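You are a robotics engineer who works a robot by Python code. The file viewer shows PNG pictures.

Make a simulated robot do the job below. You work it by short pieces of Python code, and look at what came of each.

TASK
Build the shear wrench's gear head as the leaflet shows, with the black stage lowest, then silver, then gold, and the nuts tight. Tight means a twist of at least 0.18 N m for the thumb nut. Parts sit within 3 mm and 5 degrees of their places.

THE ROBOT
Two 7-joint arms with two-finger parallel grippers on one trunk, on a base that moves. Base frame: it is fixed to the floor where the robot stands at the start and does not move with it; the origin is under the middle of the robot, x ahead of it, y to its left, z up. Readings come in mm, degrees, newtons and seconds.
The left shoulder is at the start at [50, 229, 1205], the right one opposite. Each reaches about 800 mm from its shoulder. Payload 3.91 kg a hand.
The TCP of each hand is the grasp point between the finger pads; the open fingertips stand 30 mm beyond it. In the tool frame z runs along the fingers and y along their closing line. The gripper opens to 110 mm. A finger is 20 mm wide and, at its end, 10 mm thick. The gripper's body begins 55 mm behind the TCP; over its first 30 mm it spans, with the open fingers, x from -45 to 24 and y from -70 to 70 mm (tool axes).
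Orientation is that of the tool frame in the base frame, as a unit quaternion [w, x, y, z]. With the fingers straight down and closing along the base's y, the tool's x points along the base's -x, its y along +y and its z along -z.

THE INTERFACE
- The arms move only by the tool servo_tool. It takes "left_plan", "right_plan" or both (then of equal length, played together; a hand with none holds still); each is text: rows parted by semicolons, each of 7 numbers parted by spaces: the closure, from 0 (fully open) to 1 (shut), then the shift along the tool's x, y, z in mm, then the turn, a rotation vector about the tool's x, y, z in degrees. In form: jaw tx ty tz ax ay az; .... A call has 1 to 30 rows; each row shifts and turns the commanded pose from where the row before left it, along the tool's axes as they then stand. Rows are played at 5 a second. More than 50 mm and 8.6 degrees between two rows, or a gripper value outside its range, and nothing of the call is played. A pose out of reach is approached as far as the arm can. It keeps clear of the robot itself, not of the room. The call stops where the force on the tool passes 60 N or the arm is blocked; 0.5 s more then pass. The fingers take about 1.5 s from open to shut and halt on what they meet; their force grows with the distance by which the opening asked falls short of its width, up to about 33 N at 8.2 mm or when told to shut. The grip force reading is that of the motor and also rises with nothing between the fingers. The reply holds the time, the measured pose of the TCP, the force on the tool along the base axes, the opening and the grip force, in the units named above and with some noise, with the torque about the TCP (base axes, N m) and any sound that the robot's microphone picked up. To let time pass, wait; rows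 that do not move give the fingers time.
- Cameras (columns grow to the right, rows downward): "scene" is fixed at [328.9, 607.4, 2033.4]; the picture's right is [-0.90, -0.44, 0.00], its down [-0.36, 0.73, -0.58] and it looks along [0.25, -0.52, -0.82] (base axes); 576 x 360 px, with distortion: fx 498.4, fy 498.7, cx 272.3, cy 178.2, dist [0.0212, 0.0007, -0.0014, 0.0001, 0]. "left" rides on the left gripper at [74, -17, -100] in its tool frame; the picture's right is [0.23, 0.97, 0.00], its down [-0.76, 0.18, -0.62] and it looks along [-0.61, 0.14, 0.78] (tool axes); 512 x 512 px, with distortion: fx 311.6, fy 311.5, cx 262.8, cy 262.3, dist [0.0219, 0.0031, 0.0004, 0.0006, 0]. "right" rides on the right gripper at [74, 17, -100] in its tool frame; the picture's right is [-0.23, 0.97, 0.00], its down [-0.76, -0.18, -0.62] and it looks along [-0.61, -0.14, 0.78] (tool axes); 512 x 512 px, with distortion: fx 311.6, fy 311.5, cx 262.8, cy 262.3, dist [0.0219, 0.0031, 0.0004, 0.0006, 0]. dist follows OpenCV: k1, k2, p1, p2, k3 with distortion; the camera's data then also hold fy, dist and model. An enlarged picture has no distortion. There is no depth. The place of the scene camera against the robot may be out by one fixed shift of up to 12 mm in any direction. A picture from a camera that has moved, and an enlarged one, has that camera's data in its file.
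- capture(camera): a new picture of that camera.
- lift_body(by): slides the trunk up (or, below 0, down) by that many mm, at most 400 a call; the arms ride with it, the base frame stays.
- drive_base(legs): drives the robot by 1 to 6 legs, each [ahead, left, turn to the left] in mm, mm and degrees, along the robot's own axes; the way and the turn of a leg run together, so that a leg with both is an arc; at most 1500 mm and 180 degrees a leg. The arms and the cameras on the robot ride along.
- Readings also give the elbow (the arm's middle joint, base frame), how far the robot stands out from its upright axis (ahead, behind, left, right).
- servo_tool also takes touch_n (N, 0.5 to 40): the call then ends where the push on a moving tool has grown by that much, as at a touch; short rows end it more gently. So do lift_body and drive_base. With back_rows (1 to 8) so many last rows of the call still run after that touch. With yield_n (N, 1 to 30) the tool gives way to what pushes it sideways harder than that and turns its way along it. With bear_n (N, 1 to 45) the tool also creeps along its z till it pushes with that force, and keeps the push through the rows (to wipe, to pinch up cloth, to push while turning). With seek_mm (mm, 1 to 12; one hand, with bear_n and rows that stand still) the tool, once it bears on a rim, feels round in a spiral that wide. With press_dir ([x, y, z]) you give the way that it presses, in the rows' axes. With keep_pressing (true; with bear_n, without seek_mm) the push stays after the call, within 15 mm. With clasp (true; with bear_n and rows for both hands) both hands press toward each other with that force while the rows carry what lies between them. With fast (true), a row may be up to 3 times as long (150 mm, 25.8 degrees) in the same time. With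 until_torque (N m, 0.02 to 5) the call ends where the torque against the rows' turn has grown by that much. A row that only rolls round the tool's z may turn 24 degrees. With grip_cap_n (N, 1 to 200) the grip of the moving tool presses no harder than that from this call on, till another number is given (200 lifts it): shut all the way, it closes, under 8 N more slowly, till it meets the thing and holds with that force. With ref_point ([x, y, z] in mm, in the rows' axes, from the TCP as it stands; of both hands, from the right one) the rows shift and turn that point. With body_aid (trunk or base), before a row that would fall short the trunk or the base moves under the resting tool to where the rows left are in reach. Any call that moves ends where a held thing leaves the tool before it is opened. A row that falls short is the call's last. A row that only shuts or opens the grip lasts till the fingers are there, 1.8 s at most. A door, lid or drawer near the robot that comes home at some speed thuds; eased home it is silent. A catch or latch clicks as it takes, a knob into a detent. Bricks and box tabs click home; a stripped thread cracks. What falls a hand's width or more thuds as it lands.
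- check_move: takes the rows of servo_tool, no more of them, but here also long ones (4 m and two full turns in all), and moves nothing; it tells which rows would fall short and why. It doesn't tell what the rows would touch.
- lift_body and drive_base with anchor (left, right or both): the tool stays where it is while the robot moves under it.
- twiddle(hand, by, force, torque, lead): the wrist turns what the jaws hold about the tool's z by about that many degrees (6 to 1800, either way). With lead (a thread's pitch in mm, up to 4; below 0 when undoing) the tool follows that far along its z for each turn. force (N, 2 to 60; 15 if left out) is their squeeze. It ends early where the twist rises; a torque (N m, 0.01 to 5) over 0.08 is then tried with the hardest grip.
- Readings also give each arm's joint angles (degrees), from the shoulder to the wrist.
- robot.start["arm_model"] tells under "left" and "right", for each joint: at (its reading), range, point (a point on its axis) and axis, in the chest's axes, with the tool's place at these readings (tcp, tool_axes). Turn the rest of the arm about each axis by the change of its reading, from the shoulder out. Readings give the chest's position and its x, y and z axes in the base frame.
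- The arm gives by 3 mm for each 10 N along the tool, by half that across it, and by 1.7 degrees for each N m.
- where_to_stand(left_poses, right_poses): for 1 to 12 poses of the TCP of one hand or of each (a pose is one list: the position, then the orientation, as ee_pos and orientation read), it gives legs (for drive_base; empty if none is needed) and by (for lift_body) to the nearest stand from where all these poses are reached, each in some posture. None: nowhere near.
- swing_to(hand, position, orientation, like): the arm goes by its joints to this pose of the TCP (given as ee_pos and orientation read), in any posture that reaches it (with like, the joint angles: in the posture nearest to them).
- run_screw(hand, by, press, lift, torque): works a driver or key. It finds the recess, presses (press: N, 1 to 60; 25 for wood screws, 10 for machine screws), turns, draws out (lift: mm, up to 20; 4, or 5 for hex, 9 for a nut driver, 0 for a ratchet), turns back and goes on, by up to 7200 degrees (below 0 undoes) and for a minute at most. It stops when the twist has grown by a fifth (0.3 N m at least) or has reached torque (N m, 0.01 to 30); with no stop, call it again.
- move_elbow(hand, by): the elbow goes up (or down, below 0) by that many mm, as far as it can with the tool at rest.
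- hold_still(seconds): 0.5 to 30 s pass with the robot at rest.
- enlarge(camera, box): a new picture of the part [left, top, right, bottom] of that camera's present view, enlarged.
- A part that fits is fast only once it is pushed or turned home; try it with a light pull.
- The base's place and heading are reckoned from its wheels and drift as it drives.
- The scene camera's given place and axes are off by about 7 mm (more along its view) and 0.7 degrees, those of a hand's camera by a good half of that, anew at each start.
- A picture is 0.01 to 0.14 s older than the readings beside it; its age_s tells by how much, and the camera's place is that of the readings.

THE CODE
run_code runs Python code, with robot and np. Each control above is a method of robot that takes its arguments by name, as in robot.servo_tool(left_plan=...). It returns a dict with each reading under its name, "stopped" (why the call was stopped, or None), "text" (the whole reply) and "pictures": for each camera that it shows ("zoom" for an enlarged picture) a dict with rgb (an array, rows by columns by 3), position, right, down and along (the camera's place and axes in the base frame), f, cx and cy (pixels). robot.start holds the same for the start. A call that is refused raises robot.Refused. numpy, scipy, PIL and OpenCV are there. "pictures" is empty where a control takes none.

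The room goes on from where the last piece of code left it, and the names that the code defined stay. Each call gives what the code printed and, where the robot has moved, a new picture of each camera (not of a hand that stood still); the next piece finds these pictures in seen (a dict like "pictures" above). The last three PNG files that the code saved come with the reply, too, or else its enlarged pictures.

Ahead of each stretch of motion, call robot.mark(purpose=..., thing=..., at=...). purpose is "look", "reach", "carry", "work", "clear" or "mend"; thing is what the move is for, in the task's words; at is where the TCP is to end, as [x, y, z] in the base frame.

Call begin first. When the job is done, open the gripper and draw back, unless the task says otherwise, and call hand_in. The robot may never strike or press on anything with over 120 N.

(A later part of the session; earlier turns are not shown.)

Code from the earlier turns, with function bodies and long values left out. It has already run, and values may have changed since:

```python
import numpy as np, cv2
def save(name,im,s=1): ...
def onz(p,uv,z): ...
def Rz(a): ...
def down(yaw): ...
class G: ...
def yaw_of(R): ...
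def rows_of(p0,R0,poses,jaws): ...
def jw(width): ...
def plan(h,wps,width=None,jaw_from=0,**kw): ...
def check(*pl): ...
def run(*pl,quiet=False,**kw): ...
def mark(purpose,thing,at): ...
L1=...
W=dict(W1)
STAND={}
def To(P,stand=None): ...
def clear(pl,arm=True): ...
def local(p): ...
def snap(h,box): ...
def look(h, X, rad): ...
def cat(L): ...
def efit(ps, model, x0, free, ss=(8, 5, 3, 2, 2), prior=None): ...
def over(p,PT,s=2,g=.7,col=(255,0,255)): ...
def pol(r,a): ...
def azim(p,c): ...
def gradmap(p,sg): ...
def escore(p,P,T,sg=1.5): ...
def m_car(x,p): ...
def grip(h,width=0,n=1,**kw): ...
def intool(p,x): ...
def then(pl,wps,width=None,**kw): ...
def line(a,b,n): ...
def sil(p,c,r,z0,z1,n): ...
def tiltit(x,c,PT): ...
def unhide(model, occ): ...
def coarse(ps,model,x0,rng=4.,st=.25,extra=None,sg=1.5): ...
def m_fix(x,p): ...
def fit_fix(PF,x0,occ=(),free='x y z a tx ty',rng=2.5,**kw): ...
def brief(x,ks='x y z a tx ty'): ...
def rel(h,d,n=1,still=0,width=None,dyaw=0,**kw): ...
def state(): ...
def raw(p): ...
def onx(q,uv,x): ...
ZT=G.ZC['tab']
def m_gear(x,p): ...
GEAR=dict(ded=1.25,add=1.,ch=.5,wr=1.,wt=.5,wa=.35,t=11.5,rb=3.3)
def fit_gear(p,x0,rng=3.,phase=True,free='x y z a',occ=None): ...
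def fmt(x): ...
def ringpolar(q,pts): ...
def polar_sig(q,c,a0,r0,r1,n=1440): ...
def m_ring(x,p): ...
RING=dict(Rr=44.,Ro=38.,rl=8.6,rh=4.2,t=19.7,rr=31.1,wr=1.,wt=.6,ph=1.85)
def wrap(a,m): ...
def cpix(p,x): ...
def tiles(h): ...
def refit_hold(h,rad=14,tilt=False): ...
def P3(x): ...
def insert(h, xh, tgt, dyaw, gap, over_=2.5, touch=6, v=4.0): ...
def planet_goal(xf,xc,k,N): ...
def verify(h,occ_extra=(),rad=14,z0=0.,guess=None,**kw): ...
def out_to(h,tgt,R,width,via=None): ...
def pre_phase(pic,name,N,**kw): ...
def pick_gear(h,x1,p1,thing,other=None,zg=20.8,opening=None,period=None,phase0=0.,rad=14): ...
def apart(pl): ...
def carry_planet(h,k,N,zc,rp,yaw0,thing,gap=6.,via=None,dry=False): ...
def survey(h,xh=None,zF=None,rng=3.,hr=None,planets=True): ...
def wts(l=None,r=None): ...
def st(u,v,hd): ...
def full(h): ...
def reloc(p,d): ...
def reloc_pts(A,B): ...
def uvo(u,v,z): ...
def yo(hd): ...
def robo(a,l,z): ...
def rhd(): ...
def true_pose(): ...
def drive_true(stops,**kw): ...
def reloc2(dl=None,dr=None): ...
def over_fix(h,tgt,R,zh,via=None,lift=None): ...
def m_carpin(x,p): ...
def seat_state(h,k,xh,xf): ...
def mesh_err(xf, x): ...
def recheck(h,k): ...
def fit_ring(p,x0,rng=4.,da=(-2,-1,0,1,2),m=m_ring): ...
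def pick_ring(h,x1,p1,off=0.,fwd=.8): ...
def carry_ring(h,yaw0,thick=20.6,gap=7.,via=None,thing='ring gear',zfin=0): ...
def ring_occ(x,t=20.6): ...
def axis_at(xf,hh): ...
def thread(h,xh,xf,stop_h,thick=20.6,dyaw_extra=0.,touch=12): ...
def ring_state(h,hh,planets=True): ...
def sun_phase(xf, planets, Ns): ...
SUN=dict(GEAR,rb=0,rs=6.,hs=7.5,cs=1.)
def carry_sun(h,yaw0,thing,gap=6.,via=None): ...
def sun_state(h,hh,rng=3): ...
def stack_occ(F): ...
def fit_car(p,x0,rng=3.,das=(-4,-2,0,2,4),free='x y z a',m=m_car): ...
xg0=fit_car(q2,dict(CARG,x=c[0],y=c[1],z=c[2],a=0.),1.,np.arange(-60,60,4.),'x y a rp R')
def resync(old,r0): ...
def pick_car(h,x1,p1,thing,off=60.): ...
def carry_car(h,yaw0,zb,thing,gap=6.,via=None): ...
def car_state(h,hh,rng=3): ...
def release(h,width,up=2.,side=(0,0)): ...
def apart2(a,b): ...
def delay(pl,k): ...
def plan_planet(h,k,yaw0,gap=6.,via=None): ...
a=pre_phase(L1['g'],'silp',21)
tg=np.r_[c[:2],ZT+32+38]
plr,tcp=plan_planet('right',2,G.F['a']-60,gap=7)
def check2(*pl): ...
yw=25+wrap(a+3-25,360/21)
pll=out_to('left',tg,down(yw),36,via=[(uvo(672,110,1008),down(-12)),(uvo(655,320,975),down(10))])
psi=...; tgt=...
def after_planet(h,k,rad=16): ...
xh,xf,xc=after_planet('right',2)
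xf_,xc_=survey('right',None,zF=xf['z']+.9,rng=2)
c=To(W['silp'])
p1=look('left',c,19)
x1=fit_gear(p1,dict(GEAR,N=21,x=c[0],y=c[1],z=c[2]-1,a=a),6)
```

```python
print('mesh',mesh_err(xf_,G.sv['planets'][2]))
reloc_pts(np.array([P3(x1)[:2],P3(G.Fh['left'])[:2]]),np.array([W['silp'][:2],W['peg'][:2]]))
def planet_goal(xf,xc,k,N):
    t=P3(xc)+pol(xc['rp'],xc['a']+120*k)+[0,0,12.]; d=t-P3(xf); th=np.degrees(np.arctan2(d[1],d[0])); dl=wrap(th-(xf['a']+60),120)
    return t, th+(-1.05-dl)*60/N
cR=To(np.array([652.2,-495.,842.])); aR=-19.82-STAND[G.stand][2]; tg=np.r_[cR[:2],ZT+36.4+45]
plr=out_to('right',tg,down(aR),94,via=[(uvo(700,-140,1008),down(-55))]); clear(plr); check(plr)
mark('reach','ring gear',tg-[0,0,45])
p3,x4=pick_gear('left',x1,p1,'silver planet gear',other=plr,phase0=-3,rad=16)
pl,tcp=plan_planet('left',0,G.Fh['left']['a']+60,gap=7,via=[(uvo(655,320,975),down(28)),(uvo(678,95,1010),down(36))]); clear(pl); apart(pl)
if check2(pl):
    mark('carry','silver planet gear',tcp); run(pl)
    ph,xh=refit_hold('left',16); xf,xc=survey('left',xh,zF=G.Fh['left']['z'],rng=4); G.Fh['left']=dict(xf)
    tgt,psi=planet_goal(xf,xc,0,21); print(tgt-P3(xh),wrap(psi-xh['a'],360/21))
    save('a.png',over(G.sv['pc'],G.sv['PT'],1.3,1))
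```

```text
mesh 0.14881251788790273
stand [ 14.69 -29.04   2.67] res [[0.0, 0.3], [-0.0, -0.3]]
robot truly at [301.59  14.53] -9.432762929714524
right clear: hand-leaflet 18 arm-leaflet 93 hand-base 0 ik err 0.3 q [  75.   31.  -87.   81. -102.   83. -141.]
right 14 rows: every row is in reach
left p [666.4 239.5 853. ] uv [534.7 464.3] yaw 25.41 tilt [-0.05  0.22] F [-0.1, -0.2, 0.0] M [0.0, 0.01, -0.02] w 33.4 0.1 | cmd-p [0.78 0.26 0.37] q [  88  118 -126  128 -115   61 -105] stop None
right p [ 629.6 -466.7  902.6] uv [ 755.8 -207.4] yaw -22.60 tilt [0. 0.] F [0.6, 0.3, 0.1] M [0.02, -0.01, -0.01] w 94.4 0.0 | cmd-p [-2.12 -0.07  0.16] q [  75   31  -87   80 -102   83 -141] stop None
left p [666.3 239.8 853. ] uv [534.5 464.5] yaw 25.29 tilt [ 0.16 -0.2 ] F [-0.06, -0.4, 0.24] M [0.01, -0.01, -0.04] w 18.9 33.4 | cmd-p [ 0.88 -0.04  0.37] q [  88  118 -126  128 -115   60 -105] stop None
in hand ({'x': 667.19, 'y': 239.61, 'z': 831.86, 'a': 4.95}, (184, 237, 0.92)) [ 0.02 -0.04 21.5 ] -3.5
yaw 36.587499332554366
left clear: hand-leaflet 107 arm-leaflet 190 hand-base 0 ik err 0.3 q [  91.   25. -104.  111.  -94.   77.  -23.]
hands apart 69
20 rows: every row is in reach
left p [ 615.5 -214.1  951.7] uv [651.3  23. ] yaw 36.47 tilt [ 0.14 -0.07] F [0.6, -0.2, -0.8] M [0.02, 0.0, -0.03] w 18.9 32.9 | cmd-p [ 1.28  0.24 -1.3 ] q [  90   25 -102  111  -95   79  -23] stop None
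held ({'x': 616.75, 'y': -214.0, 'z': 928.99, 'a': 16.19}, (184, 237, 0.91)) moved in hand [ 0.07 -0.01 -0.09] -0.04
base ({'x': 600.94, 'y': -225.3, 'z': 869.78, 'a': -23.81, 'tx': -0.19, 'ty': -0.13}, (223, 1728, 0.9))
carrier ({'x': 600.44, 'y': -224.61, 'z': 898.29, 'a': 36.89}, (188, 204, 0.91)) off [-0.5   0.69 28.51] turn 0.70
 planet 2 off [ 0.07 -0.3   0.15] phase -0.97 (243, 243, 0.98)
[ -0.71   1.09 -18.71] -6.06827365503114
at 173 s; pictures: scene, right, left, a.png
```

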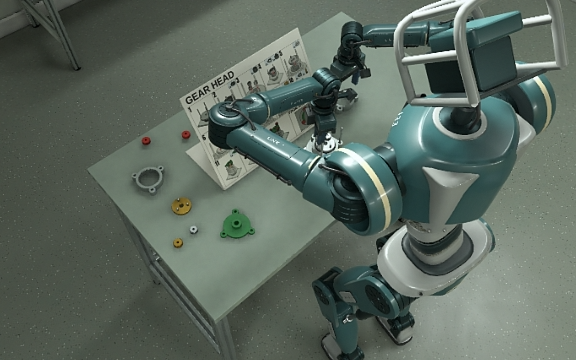

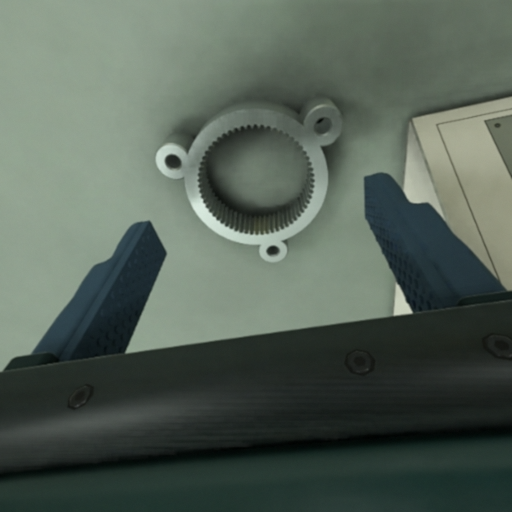

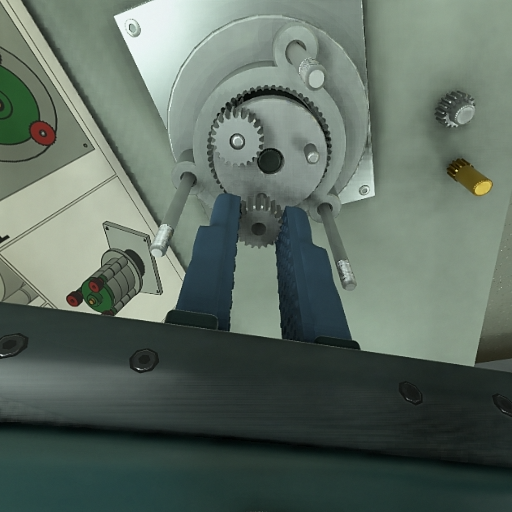

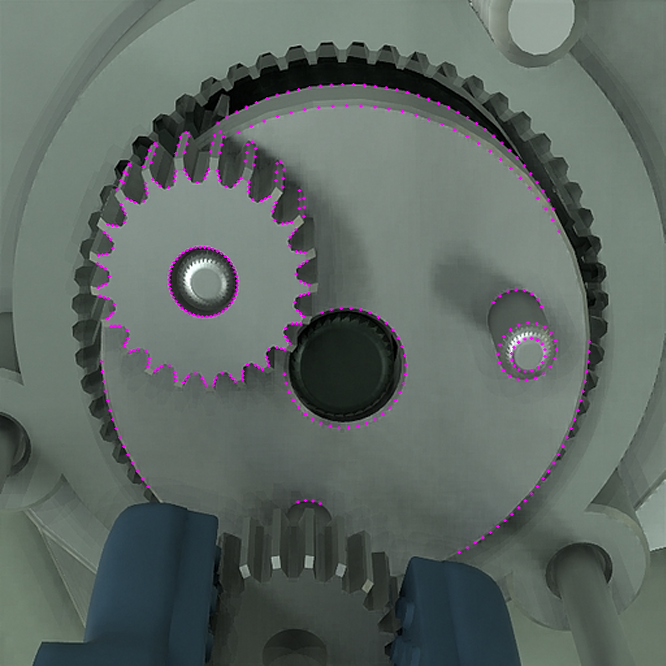

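```python
th=xf['a']+60; psi=th-3.+1.
r=insert('left',xh,tgt+pol(.2,th-90),wrap(psi-xh['a'],360/21),7,touch=10,over_=1.2,v=3.)
def after_planet(h,k,rad=16):
    ph,xh=refit_hold(h,rad); S=G.stage
    xf,xc=survey(h,xh,zF=xh['z']-S['zc']-12.05,rng=2); th=xf['a']+60+120*k; nom=axis_at(xf,S['zc']+12)+pol(xc['rp'],th); pin=P3(xc)+pol(xc['rp'],xc['a']+120*k)
    print('(rad,tan) pin',(Rz(-th)@(pin-nom))[:2].round(2),'planet',(Rz(-th)@(P3(xh)-nom))[:2].round(2),'top %.2f mesh %.2f'%(xh['z']-xf['z'],mesh_err(xf,xh)),{k:round(mesh_err(xf,x),2) for k,x in G.sv['planets'].items()},'xy',(P3(xh)-nom).round(2))
    save('a.png',over(G.sv['pc'],cat([G.sv['PT'],m_gear(xh,G.sv['pc'])]),1.1,.9)); return xh,xf,xc
xh,xf,xc=after_planet('left',0)
```

```text
shift [ -0.59   0.93 -18.71] turn 0.86
left p [ 615.7 -214.4  931.9] uv [651.6  22.8] yaw 37.67 tilt [ 0.04 -0.11] F [0.24, 1.17, 4.65] M [0.02, -0.01, 0.01] w 18.9 32.9 | cmd-p [ 0.49  1.48 -1.41] q [  88   24 -104  111  -98   77  -22] stop None
held ({'x': 616.19, 'y': -213.07, 'z': 909.06, 'a': 17.14}, (186, 237, 0.91)) moved in hand [ 0.05 -0.01 -0.07] -0.01
base ({'x': 601.28, 'y': -225.36, 'z': 868.49, 'a': -23.9, 'tx': -0.12, 'ty': -0.1}, (211, 1728, 0.91))
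carrier ({'x': 600.9, 'y': -224.72, 'z': 896.99, 'a': 36.62}, (171, 196, 0.9)) off [-0.38  0.65 28.5 ] turn 0.52
 planet 2 off [ 0.2  -0.29  0.15] phase -0.77 (242, 243, 1.0)
(rad,tan) pin [0.08 0.81] planet [-0.2   1.04] top 40.57 mesh 1.38 {2: np.float64(0.03)} xy [-0.77  0.72  0.07]
at 175 s; pictures: scene, left, a.png
```

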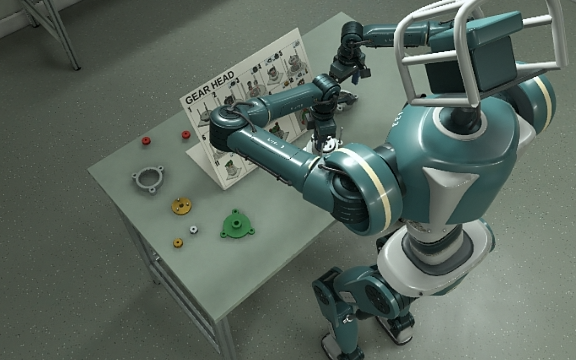

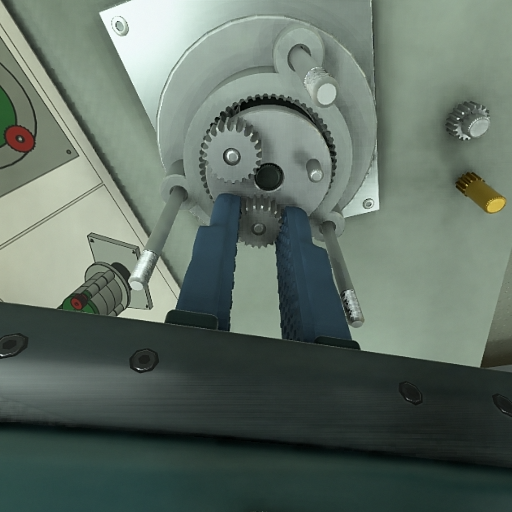

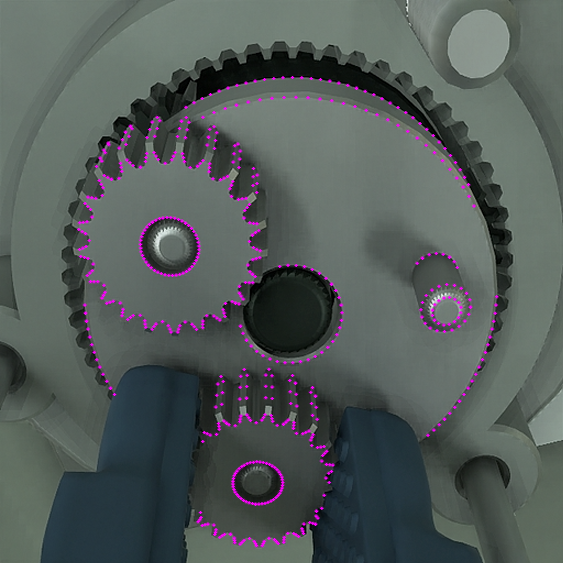

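```python
d=pol(1.3,th-90)+pol(.2,th); mark('work','silver planet gear',G.cmd['left'][0]+d)
rel('left',[d[0],d[1],1.1],2,1)
xh,xf,xc=after_planet('left',0)
```

```text
left p [ 615.5 -214.3  932.3] uv [651.3  22.8] yaw 37.67 tilt [0. 0.] F [-0.3, 0.1, 2.7] M [0.04, 0.04, 0.02] w 18.9 33.2 | cmd-p [ 1.62  0.45 -0.71] q [  88   24 -104  110  -97   77  -22] stop None
held ({'x': 617.12, 'y': -213.97, 'z': 910.11, 'a': 17.13}, (187, 237, 0.94)) moved in hand [ 0.02  0.   -0.02] -0.04
base ({'x': 601.95, 'y': -225.7, 'z': 869.55, 'a': -23.88, 'tx': -0.19, 'ty': -0.12}, (214, 1728, 0.88))
carrier ({'x': 601.59, 'y': -225.12, 'z': 898.06, 'a': 36.59}, (172, 195, 0.89)) off [-0.36  0.59 28.51] turn 0.47
 planet 2 off [ 0.19 -0.33  0.15] phase -0.88 (243, 243, 0.98)
(rad,tan) pin [0.04 0.69] planet [-0.34  0.38] top 40.56 mesh 0.76 {2: np.float64(-0.0)} xy [-0.5   0.11  0.06]
at 176 s; pictures: scene, a.png
```

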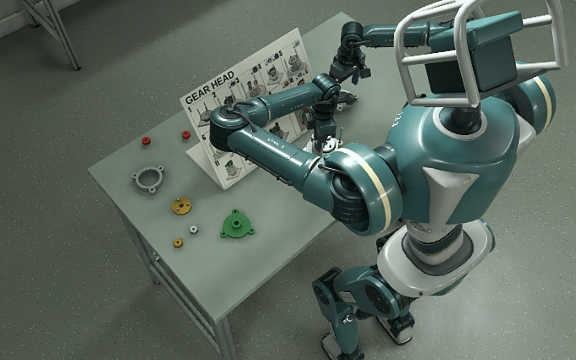

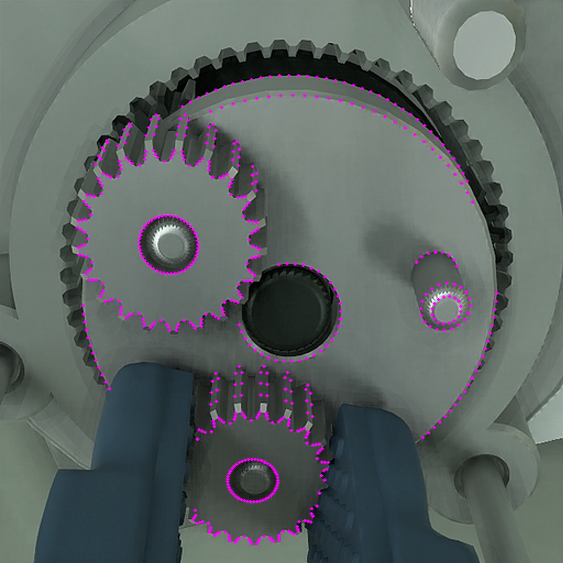

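```python
def release(h,width,up=2.,side=(0,0),dyaw=0.):
    p,R=G.cmd[h]; ps=[(p+[side[0],side[1],up],Rz(dyaw)@R)]*(3 if any(side) or dyaw else 2)
    return run(dict(h=h,poses=ps,jaws=[G.jaw[h]]*(len(ps)-1)+[jw(width)]),quiet=True)
mark('clear','silver planet gear',G.cmd['left'][0]+[0,0,70])
d=pol(.4,th-90)+pol(.2,th); release('left',29,up=.4,side=d[:2],dyaw=-2.3)
G.stage['placed']=[0,2]; xf_,xc_=survey('left',None,zF=xf['z']+.4,rng=1.5); print({k:round(mesh_err(xf_,x),2) for k,x in G.sv['planets'].items()})
G.Fh['left']=dict(xf_,z=870.)
a=pre_phase(L1['gold'],'silp2',21); ph0=wrap(-183,360/21); yw=-10+wrap(a-ph0+10,360/21); print(yw)
c=To(W['silp2']); tg=np.r_[c[:2],ZT+32+38]
pl=out_to('left',tg,down(yw),36,via=[(uvo(690,120,1008),down(22))]); clear(pl)
if check2(pl):
    mark('reach','silver planet gear',tg-[0,0,38]); run(pl)
    p1=look('left',c,19); x1=fit_gear(p1,dict(GEAR,N=21,x=c[0],y=c[1],z=c[2]-1,a=a),5); print(brief(x1),intool(p1,x1))
    save('a.png',over(p1,m_gear(x1,p1),1,.8))
```

```text
base ({'x': 601.64, 'y': -224.94, 'z': 871.0, 'a': -23.88, 'tx': -0.18, 'ty': -0.07}, (161, 1728, 0.81))
carrier ({'x': 601.39, 'y': -224.65, 'z': 899.5, 'a': 34.39}, (166, 198, 0.94)) off [-0.24  0.29 28.5 ] turn -1.73
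 planet 0 off [-0.19 -0.55  0.15] phase -2.40 (234, 237, 0.96)
 planet 2 off [ 0.05 -0.31  0.15] phase -6.88 (241, 243, 0.98)
{0: np.float64(-0.79), 2: np.float64(-1.23)}
silp2 ({'x': 833.55, 'y': 129.41, 'z': 832.78, 'a': -1.71}, (242, 242, 0.94))
-9.94968997631193
left clear: hand-leaflet 82 arm-leaflet 160 hand-base 0 ik err 0.0 q [  87.   86. -110.  102.  -95.   67. -139.]
17 rows: every row is in reach
left p [837.2 148.1 890.6] uv [727.  440.8] yaw -9.87 tilt [ 0.22 -0.13] F [0.2, -0.2, -1.5] M [0.0, 0.01, -0.02] w 35.7 0.1 | cmd-p [0.66 0.45 0.76] q [  84   86 -107  102  -96   68 -139] stop None
({'x': 836.98, 'y': 148.38, 'z': 832.83, 'a': -4.29}, (241, 243, 0.95)) [ 1.02 -0.21 58.52]
at 181 s; pictures: scene, left, a.png
```

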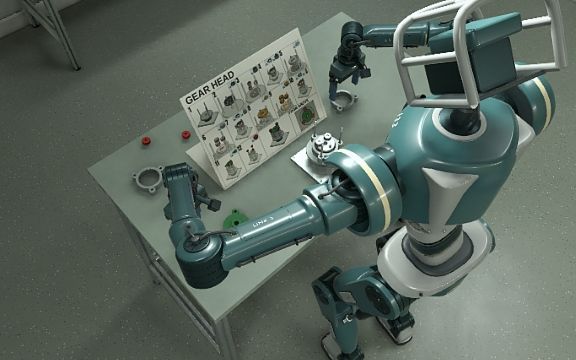

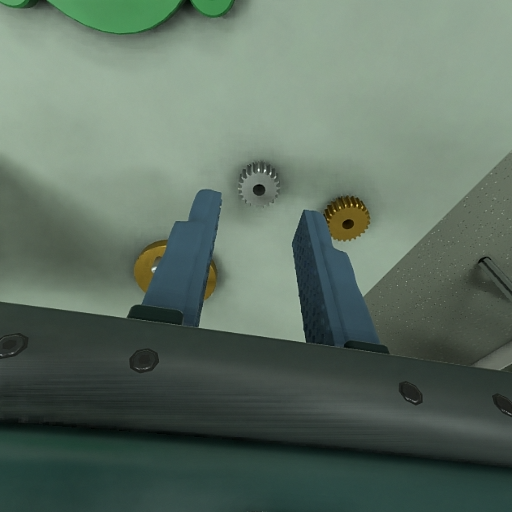

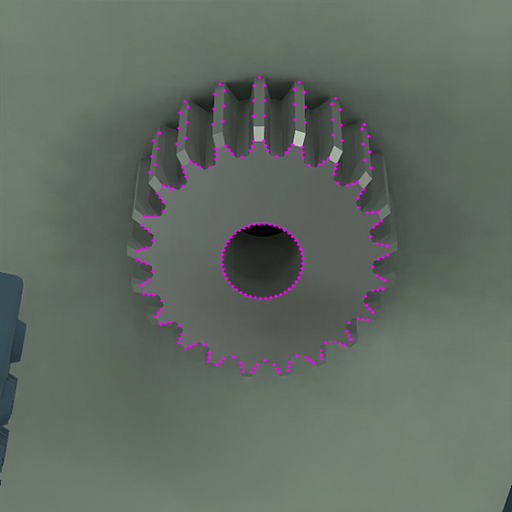

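```python
p3,x4=pick_gear('left',x1,p1,'silver planet gear',phase0=ph0,rad=16)
pl,tcp=plan_planet('left',1,G.Fh['left']['a'],gap=7,via=[(uvo(668,85,1010),down(-22))]); clear(pl); apart(pl)
if check2(pl):
    mark('carry','silver planet gear',tcp); run(pl)
    ph,xh=refit_hold('left',16); xf,xc=survey('left',xh,zF=G.Fh['left']['z'],rng=4); G.Fh['left']=dict(xf)
    tgt,psi=planet_goal(xf,xc,1,21); print(tgt-P3(xh),wrap(psi-xh['a'],360/21),{k:round(mesh_err(xf,x),2) for k,x in G.sv['planets'].items()})
    save('a.png',over(G.sv['pc'],G.sv['PT'],1.3,1))
```

```text
left p [835.4 146.8 852.4] uv [725.8 439. ] yaw -9.87 tilt [ 0.33 -0.14] F [0.22, 0.22, -0.09] M [0.0, -0.03, 0.04] w 19.3 32.2 | cmd-p [1.58 1.58 1.23] q [  80   83 -109   99  -97   61 -138] stop None
in hand ({'x': 837.85, 'y': 148.17, 'z': 832.73, 'a': -4.15}, (192, 243, 0.91)) [-0.82 -0.02 20.9 ] 5.5
yaw -23.80760374051558
left clear: hand-leaflet 85 arm-leaflet 159 hand-base 0 ik err 0.1 q [  88.   22. -100.  114.  -97.   81.  -77.]
hands apart 101
20 rows: every row is in reach
left p [ 581.5 -218.   949.3] uv [621.   7.] yaw -23.54 tilt [ 0.34 -0.07] F [-0.4, 0.3, -1.3] M [0.0, 0.0, -0.02] w 19.2 33.0 | cmd-p [1.56 1.3  0.3 ] q [  90   21 -103  114  -95   78  -76] stop None
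held ({'x': 583.9, 'y': -217.09, 'z': 928.7, 'a': -17.95}, (195, 243, 0.97)) moved in hand [-0.01  0.    0.01] -0.12
base ({'x': 601.33, 'y': -224.5, 'z': 870.49, 'a': -23.88, 'tx': -0.13, 'ty': 0.1}, (222, 1692, 0.88))
carrier ({'x': 601.17, 'y': -224.15, 'z': 898.99, 'a': 34.21}, (97, 118, 0.95)) off [-0.16  0.35 28.5 ] turn -1.91
 planet 0 off [-0.26 -0.43  0.15] phase -2.83 (76, 198, 0.99)
 planet 2 'int' object has no attribute 'argmax'
[ -0.29   1.42 -17.71] 4.525180344025193 {0: np.float64(-0.72)}
at 187 s; pictures: scene, left, a.png
```

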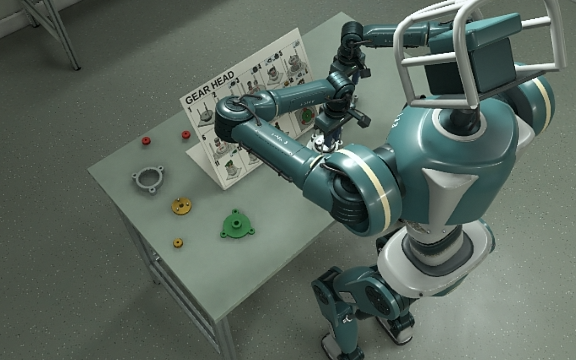

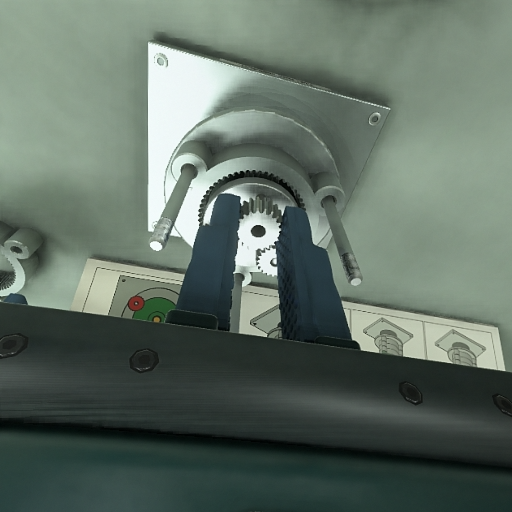

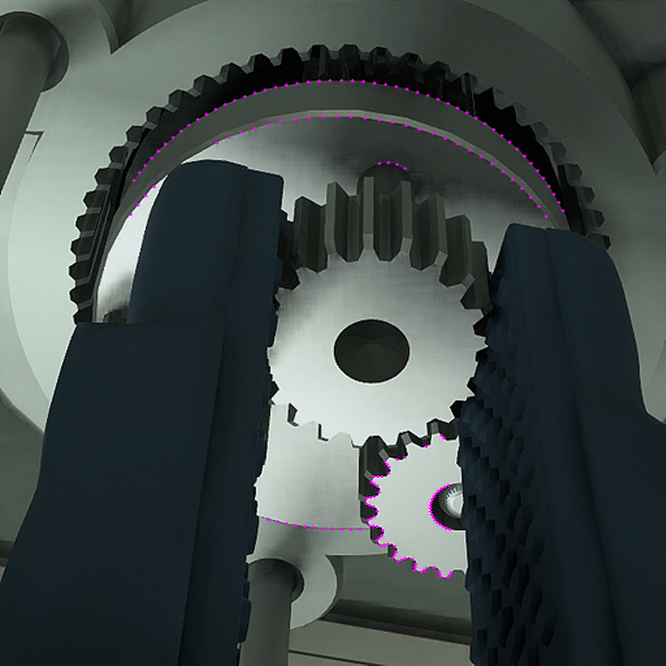

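```python
th=xf['a']+180; psi=th-3.-1.9
r=insert('left',xh,tgt+pol(.2,th+90),wrap(psi-xh['a'],360/21),6,touch=10,over_=1.2,v=3.)
def after_near(h,k):
    ph,xh=refit_hold(h,17); F=dict(G.Fh[h]); F['z']=xh['z']-G.stage['zc']-12.05
    xf,mm=fit_fix(tiles(h),F,[(xh['x'],xh['y'],xh['N']/2+1.3,xh['z']-12,xh['z'])]+stack_occ(F),rng=2,z0=G.stage['z0']); print('base',brief(xf))
    xc,pc=seat_state(h,k,xh,xf); save('a.png',over(pc,cat([m_carpin(xc,pc),m_gear(xh,pc)]),1.2,.9)); return xh,xf,xc
xh,xf,xc=after_near('left',1)
```

```text
shift [ -0.36   1.27 -17.71] turn -2.25
left p [ 581.3 -216.4  931.5] uv [620.2   8.5] yaw -25.77 tilt [ 0.31 -0.19] F [-0.12, 0.54, 2.62] M [0.02, -0.01, -0.01] w 19.2 33.0 | cmd-p [ 1.4   0.97 -0.81] q [  88   21 -104  114  -98   77  -78] stop None
held ({'x': 583.46, 'y': -215.89, 'z': 909.93, 'a': -20.3}, (194, 243, 0.93)) moved in hand [ 0.07 -0.03 -0.13] -0.1
base ({'x': 601.16, 'y': -225.15, 'z': 869.21, 'a': -23.97, 'tx': -0.19, 'ty': 0.15}, (183, 1656, 0.93))
carrier off [-0.14  0.48] turn -1.68 (85, 198, 0.75) | (rad,tan) pin [ 0.32 -0.95] planet [ 0.43 -1.27] top 40.72 mesh err mm 1.55
at 189 s; pictures: scene, left, a.png
```

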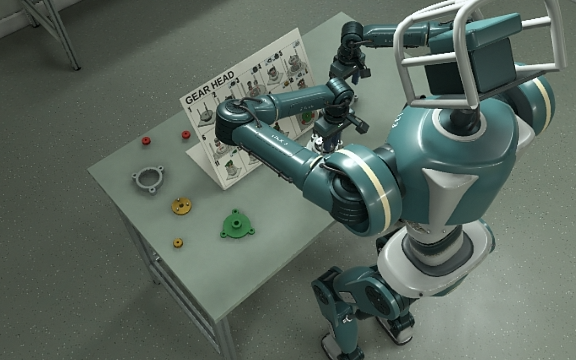

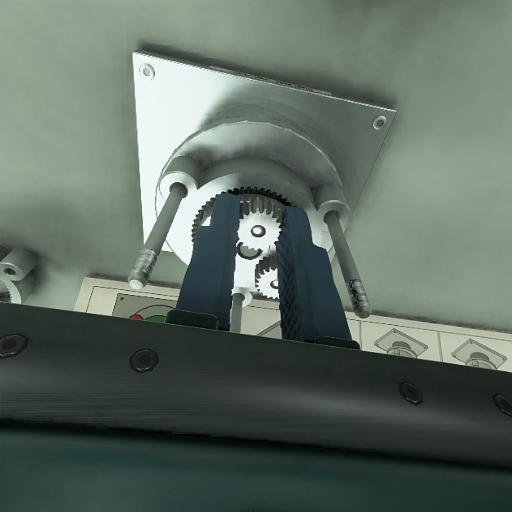

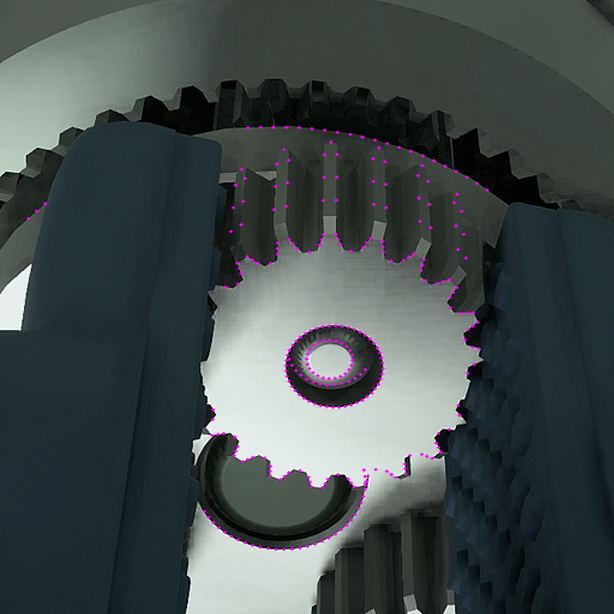

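```python
d=pol(1.55,th+90)+pol(-.4,th); mark('work','silver carrier',G.cmd['left'][0]+d)
rel('left',[d[0],d[1],0],2,1,dyaw=1.8)
xh,xf,xc=after_near('left',1)
```

```text
left p [ 580.  -216.7  932.4] uv [619.1   7.7] yaw -24.49 tilt [ 0.11 -0.02] F [-0.3, 1.6, 5.7] M [0.01, -0.02, -0.04] w 19.2 33.0 | cmd-p [ 2.44 -0.31 -1.71] q [  88   20 -104  113  -98   77  -77] stop None
held ({'x': 583.25, 'y': -217.37, 'z': 909.77, 'a': -18.72}, (192, 243, 0.96)) moved in hand [-0.03  0.    0.02] -0.15
base ({'x': 601.24, 'y': -225.19, 'z': 869.15, 'a': -23.64, 'tx': -0.26, 'ty': 0.32}, (195, 1656, 0.9))
carrier off [-0.19  0.13] turn -0.14 (92, 198, 0.77) | (rad,tan) pin [ 0.23 -0.09] planet [0.11 0.06] top 40.62 mesh err mm -0.06
at 190 s; pictures: scene, a.png
```

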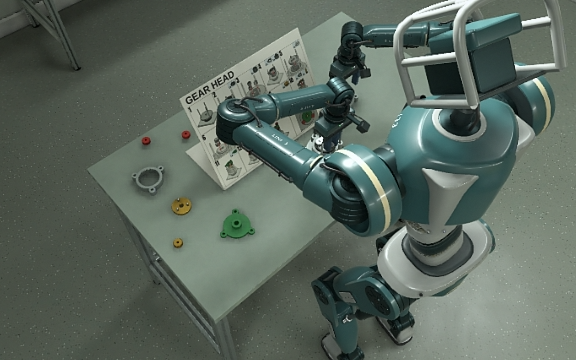

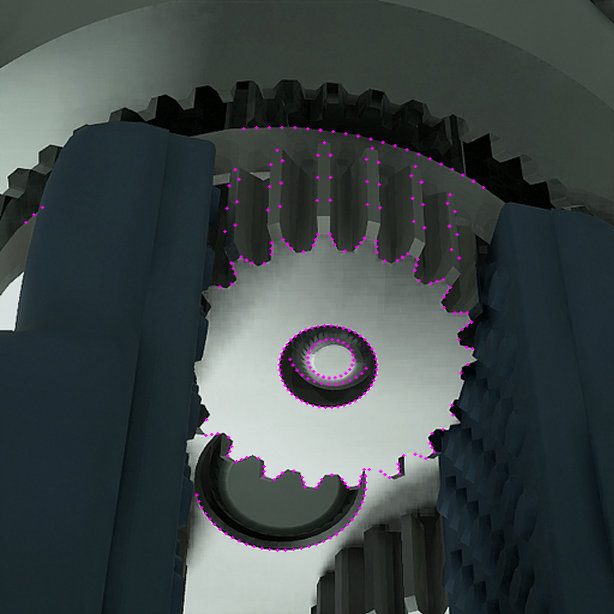

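```python
G.stage['placed']=[0,1,2]; G.Fh['left']=dict(xf,z=870.3)
mark('clear','silver planet gear',G.cmd['left'][0]+[0,0,70])
release('left',29,up=.6)
cG=To(W['goldcar']); aG=xg0['a']-STAND[G.stand][2]; tg=np.r_[cG[:2],ZT+32.5+35]
pll=out_to('left',tg,down(aG+60),72,via=[(uvo(665,110,1008),down(-10)),(uvo(770,350,960),down(18))]); clear(pll); apart(pll)
p1=look('right',cR,56); x1=fit_ring(p1,dict(RING,x=cR[0],y=cR[1],z=cR[2]-1,a=aR)); print(brief(x1),intool(p1,x1),yaw_of(p1['Rt']))
print(fmt(efit(p1,m_ring,x1,'x y z a Ro rl rh t ph rr wr',(2,2))))
if check2(pll):
    mark('reach','gold carrier',tg-[0,0,35]); run(pll)
    xf_,xc_=None,None
g=P3(x1)+[0,0,15.5]; clear(plan('right',[(g,G.cmd['right'][1])],width=88))
save('a.png',over(p1,m_ring(x1,p1),1,1))
```

```text
left clear: hand-leaflet 40 arm-leaflet 101 hand-base 0 ik err 0.3 q [  86.   70. -108.   84.  -89.   68. -107.]
hands apart 100
({'x': 626.1, 'y': -466.81, 'z': 840.63, 'a': -22.69}, (396, 409, 0.95)) [ 1.12 -0.77 62.13] -22.938863364249954
{'Rr': 44.0, 'Ro': 38.04, 'rl': 8.69, 'rh': 4.33, 't': 17.97, 'rr': 31.11, 'wr': 0.88, 'wt': 0.6, 'ph': 1.93, 'x': 626.09, 'y': -466.79, 'z': 840.66, 'a': -22.69, 'teeth': 1, '_q': (403, 409, 0.97)}
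18 rows: every row is in reach
left p [906.4  94.9 888.9] uv [810.7 416.3] yaw 26.24 tilt [ 0.05 -0.22] F [0.0, 0.4, 0.6] M [-0.01, 0.0, 0.01] w 72.0 0.1 | cmd-p [ 1.28  0.1  -0.04] q [  87   70 -109   84  -89   68 -107] stop None
right clear: hand-leaflet 10 arm-leaflet 76 hand-base 112 ik err 0.0 q [  71.   30.  -89.   77. -104.   78. -142.]
at 195 s; pictures: scene, left, a.png
```

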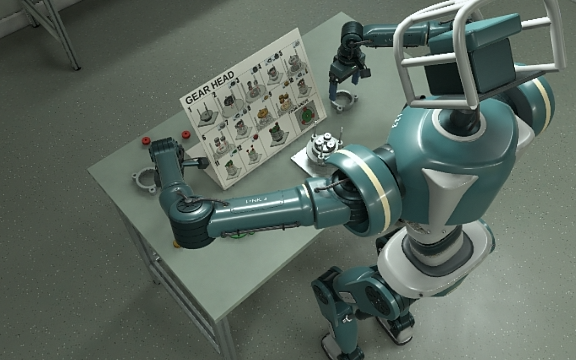

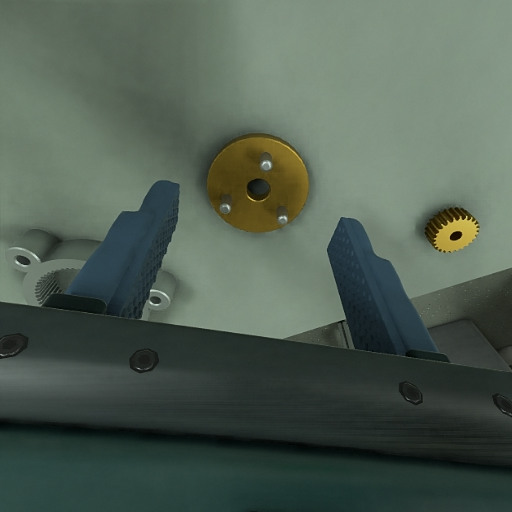

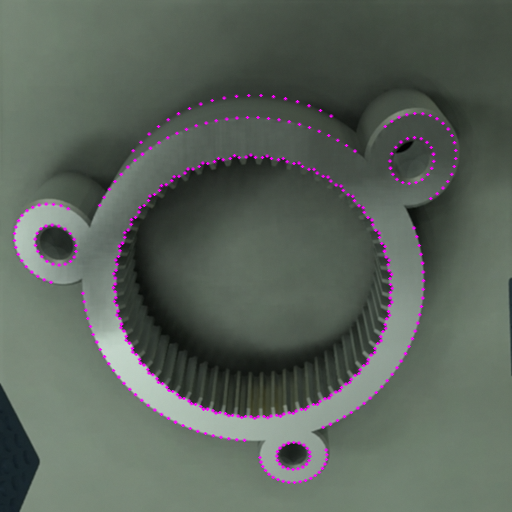

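```python
pf=full('right'); cr=onz(pf,(413,118),820.2); print('leaflet corner from the ring centre',(cr-P3(x1))@pf['Rt'])
if abs(((cr-P3(x1))@pf['Rt'])[1])>74:
    RING['t']=20.5
    p3,x4=pick_ring('right',x1,p1)
    G.Fh['right']=dict(G.Fh['right'],z=870.1)
    p0,R0_=G.cmd['right']
    carry_ring('right',-24,via=[(uvo(725,-215,985),R0_),(uvo(690,-130,1014),R0_)])
    ph,xh=refit_hold('right',56,tilt=True)
    T=tiles('right'); xf,mm=fit_fix(T,G.Fh['right'],ring_occ(xh)+stack_occ(G.Fh['right']),rng=3,z0=21.); print('base',brief(xf),P3(xf)-P3(xh),xf['a']-xh['a'])
    pa=local(snap('right',[90,0,430,340]))
    save('a.png',over(pa,cat([m_ring(xh,pa),mm(xf,pa)]),1.5))
```

```text
leaflet corner from the ring centre [ 9.78 86.58 20.72]
right p [ 625.6 -468.1  856.1] uv [ 752.5 -210.2] yaw -22.15 tilt [0.13 0.09] F [-0.08, 0.14, 0.24] M [-0.11, 0.08, -0.03] w 75.6 32.3 | cmd-p [1.24 0.99 0.03] q [  71   30  -89   77 -104   78 -142] stop None
in hand ({'x': 626.3, 'y': -466.89, 'z': 840.87, 'a': -22.62}, (394, 409, 0.94)) [ 0.57 -0.05 15.26] -0.25
right clear: hand-leaflet 14 arm-leaflet 84 hand-base 13 ik err 0.3 q [ 83.  11. -86. 103. -96.  95. -98.]
hands apart 241
right 13 rows: every row is in reach
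yaw -23.929723189253963
right p [ 600.7 -225.5  998. ] uv [641.6   7. ] yaw -23.79 tilt [ 0.31 -0.18] F [-0.1, -0.2, -2.9] M [0.03, -0.02, 0.01] w 75.6 32.8 | cmd-p [0.65 0.87 0.86] q [ 83  11 -85 103 -96  95 -98] stop None
held ({'x': 600.82, 'y': -224.42, 'z': 983.77, 'a': -24.19}, (398, 409, 0.92)) moved in hand [ 0.06  0.02 -0.17] -0.03
  tilt ({'x': 600.85, 'y': -224.47, 'z': 983.69, 'a': -24.19, 'tx': -0.15, 'ty': -0.19}, (398, 409, 0.94))
base ({'x': 600.19, 'y': -224.5, 'z': 869.24, 'a': -24.16, 'tx': 0.12, 'ty': 0.08}, (181, 1080, 0.87)) [  -0.64   -0.07 -114.53] 0.027857683142265444
at 200 s; pictures: scene, right, a.png
```

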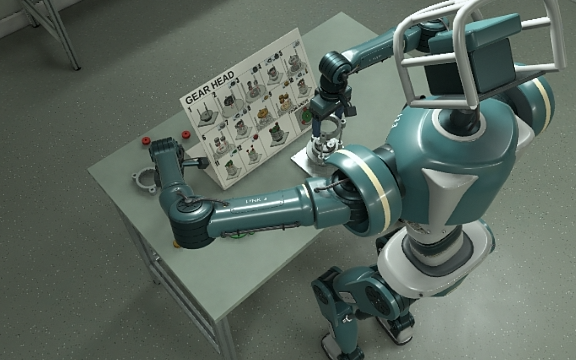

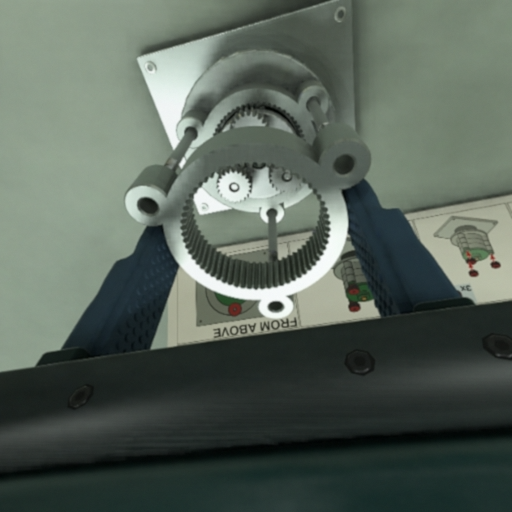

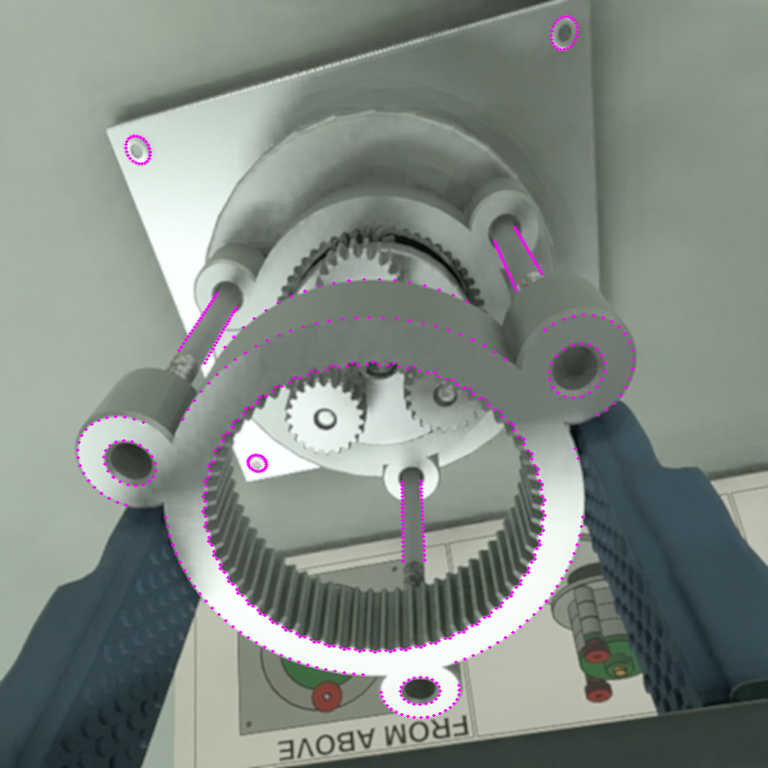

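```python
G.Fh['right']=dict(xf)
r=thread('right',xh,xf,43.5,thick=20.5)
if not r['stopped']: xh,xf=ring_state('right',64.)
```

```text
shift [-0.48 -0.32 -0.  ] turn 0.03 gap 9.0
right p [ 601.1 -226.2  946.2] uv [642.2   6.5] yaw -23.79 tilt [ 0.31 -0.18] F [0.2, -0.08, -3.52] M [-0.02, -0.02, 0.05] w 75.6 32.8 | cmd-p [-0.23  1.25  2.13] q [  78   11  -90  102 -102   90  -98] stop None
held ({'x': 600.34, 'y': -224.76, 'z': 933.18, 'a': -24.3}, (393, 409, 0.96)) moved in hand [ 0.03 -0.01 -0.11] -0.0
base ({'x': 600.71, 'y': -225.17, 'z': 871.07, 'a': -24.25, 'tx': 0.12, 'ty': 0.07}, (110, 948, 0.84)) ring off [-0.44  0.55  0.  ] top 62.11 turn -0.05
 planet 0 (rad,tan) [-0.62 -0.39] mesh to base -0.59 to ring -1.13 (221, 223, 0.82)
 planet 1 (rad,tan) [0.11 0.26] mesh to base 0.23 to ring 0.49 (107, 107, 0.92)
 planet 2 (rad,tan) [ 0.22 -0.57] mesh to base -0.79 to ring -0.45 (212, 218, 0.88)
at 203 s; pictures: scene, right, a.png
```

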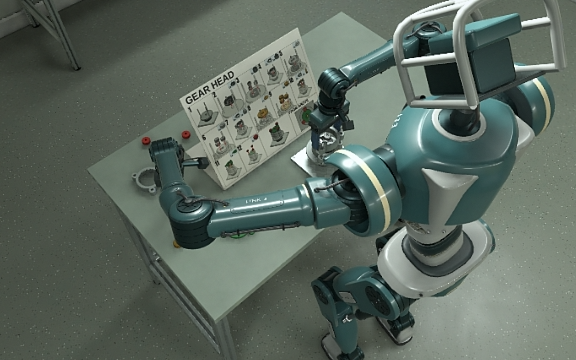

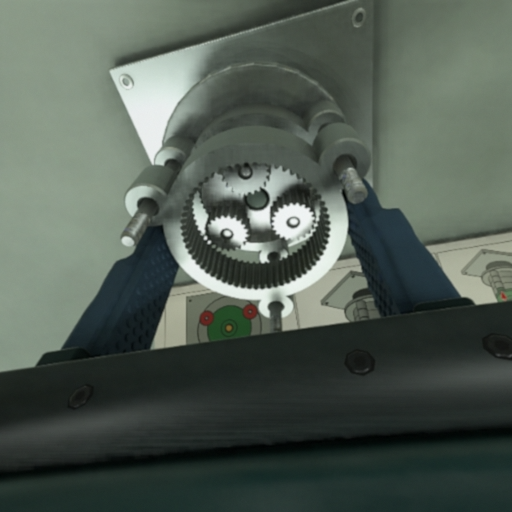

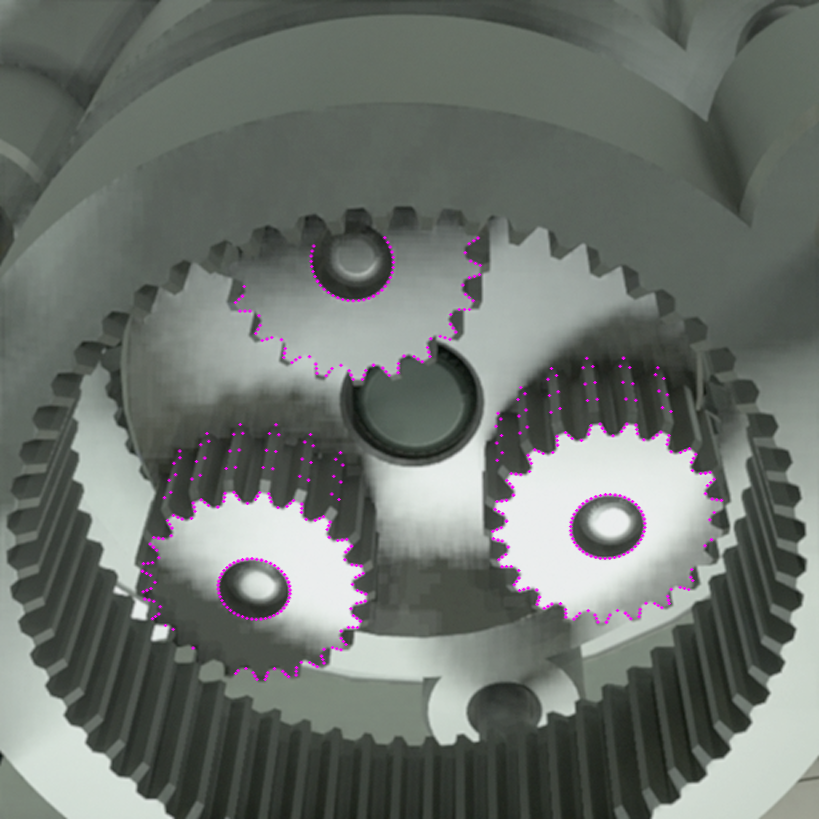

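```python
tgt=P3(xh)+[.25,-.85,0]; tgt[2]=xf['z']+41.-.6
r=insert('right',xh,tgt,-.45,1.,touch=12,over_=3.,v=3.)
xh,xf=ring_state('right',41. if not r['stopped'] else 60)
```

```text
shift [  0.25  -0.85 -21.71] turn -0.45
right p [ 600.2 -225.8  927.2] uv [641.2   6.5] yaw -24.13 tilt [ 0.11 -0.02] F [-0.48, -1.08, 4.73] M [-0.19, 0.27, -0.06] w 75.6 32.6 | cmd-p [ 0.92 -0.   -3.58] q [  76   11  -92  101 -104   88  -99] stop None
held ({'x': 600.6, 'y': -225.63, 'z': 908.41, 'a': -24.65}, (377, 409, 0.94)) moved in hand [-0.02 -0.03 -0.05] 0.02
base ({'x': 600.22, 'y': -225.19, 'z': 867.37, 'a': -24.21, 'tx': 0.04, 'ty': 0.09}, (156, 1296, 0.88)) ring off [ 0.32 -0.41  0.  ] top 41.04 turn -0.44
 planet 0 (rad,tan) [-0.66 -0.4 ] mesh to base -0.57 to ring 0.25 (221, 221, 0.69)
 planet 1 (rad,tan) [0.13 0.28] mesh to base 0.19 to ring 0.18 (167, 167, 0.92)
 planet 2 (rad,tan) [ 0.27 -0.53] mesh to base -0.70 to ring -0.82 (226, 229, 0.81)
at 206 s; pictures: scene, right, a.png
```

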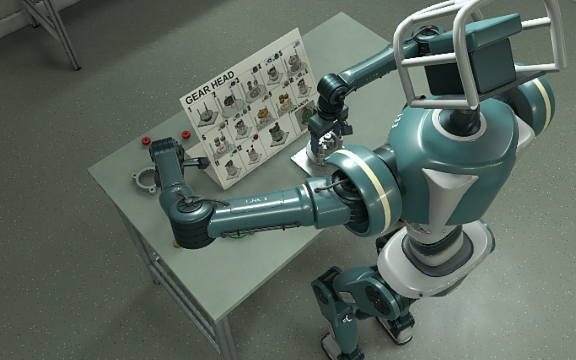

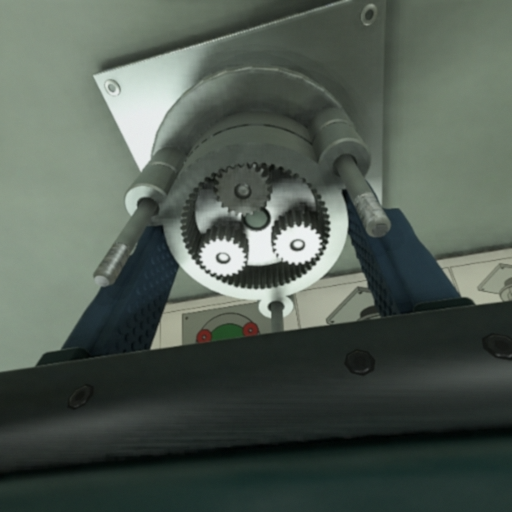

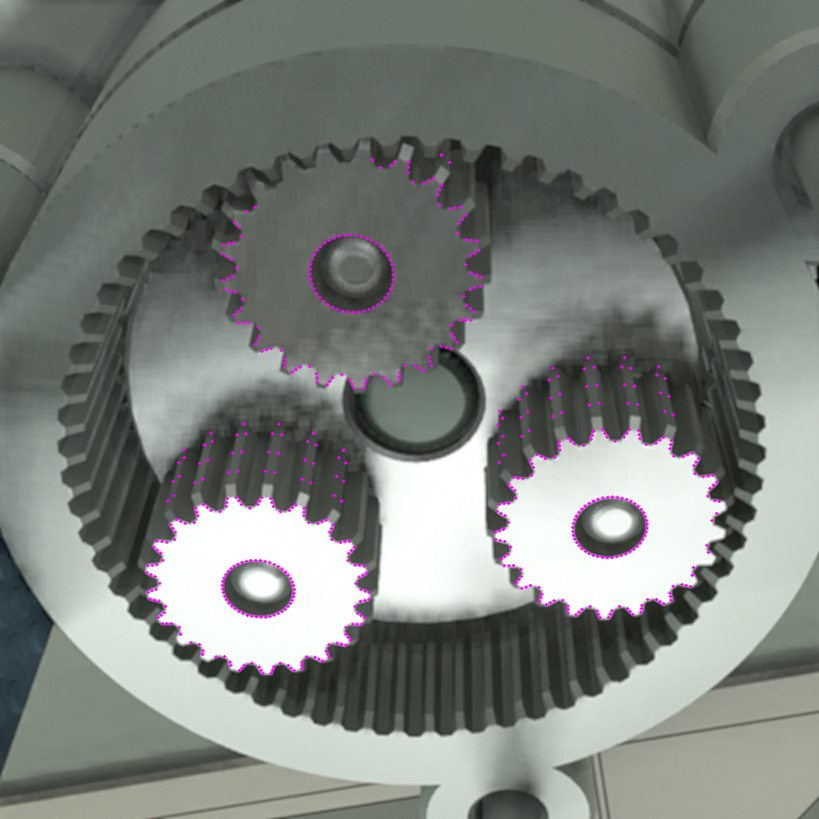

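```python
G.sunph=sun_phase(xf,G.sv['planets'],18); G.Fh['right']=dict(xf,z=870.5)
G.stage.update(z0=41.5,occ=[(38,0,41.)])
c=To(W['silsun']); tg=np.r_[c[:2],ZT+12.5+31.3+38]
mark('clear','ring gear',G.cmd['right'][0]+[0,0,70])
release('right',86,up=2.)
pl=out_to('right',tg,down(-15),30,via=[(uvo(570,8,1006),down(-18))]); clear(pl); apart(pl)
if check2(pl):
    mark('reach','silver sun gear',tg-[0,0,38]); run(pl)
    c=np.r_[c[:2],ZT+12.]; p1=look('right',c+[0,0,2],18); SUN['t']=12.3
    x1=fit_gear(p1,dict(SUN,N=18,x=c[0],y=c[1],z=c[2],a=0.),4); print(brief(x1),intool(p1,x1),yaw_of(p1['Rt']))
    x2=efit(p1,m_gear,x1,'x y z a rs hs cs t',(4,3,2,2)); print(fmt(x2))
    save('a.png',over(p1,m_gear(x2,p1),1.3,.9))
```

```text
sun phases [1.08 5.78 2.05] 2.8747555266857026
right clear: hand-leaflet 136 arm-leaflet 198 hand-base 0 ik err 0.0 q [  73.    6.  -99.  117. -110.   88.  -85.]
hands apart 241
10 rows: every row is in reach
right p [ 505.1 -149.7  903.2] uv [525.1  43.1] yaw -14.95 tilt [ 0.1  -0.13] F [-0.3, 0.9, 0.7] M [-0.03, 0.0, 0.05] w 30.4 0.1 | cmd-p [ 0.24 -0.37 -0.04] q [  73    6  -99  117 -111   88  -85] stop None
({'x': 504.04, 'y': -150.32, 'z': 833.46, 'a': 2.58}, (231, 257, 0.72)) [ 1.23 -0.5  69.7 ] -15.210461137742936
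{'ded': 1.22, 'add': 0.87, 'ch': 0.5, 'wr': 0.86, 'wt': 0.25, 'wa': 0.44, 't': 11.86, 'rb': 0, 'rs': 5.93, 'hs': 7.49, 'cs': 0.94, 'N': 18, 'x': 503.96, 'y': -150.27, 'z': 833.68, 'a': 2.57, '_k': 1, '_q': (238, 257, 0.8)}
at 210 s; pictures: scene, right, a.png
```

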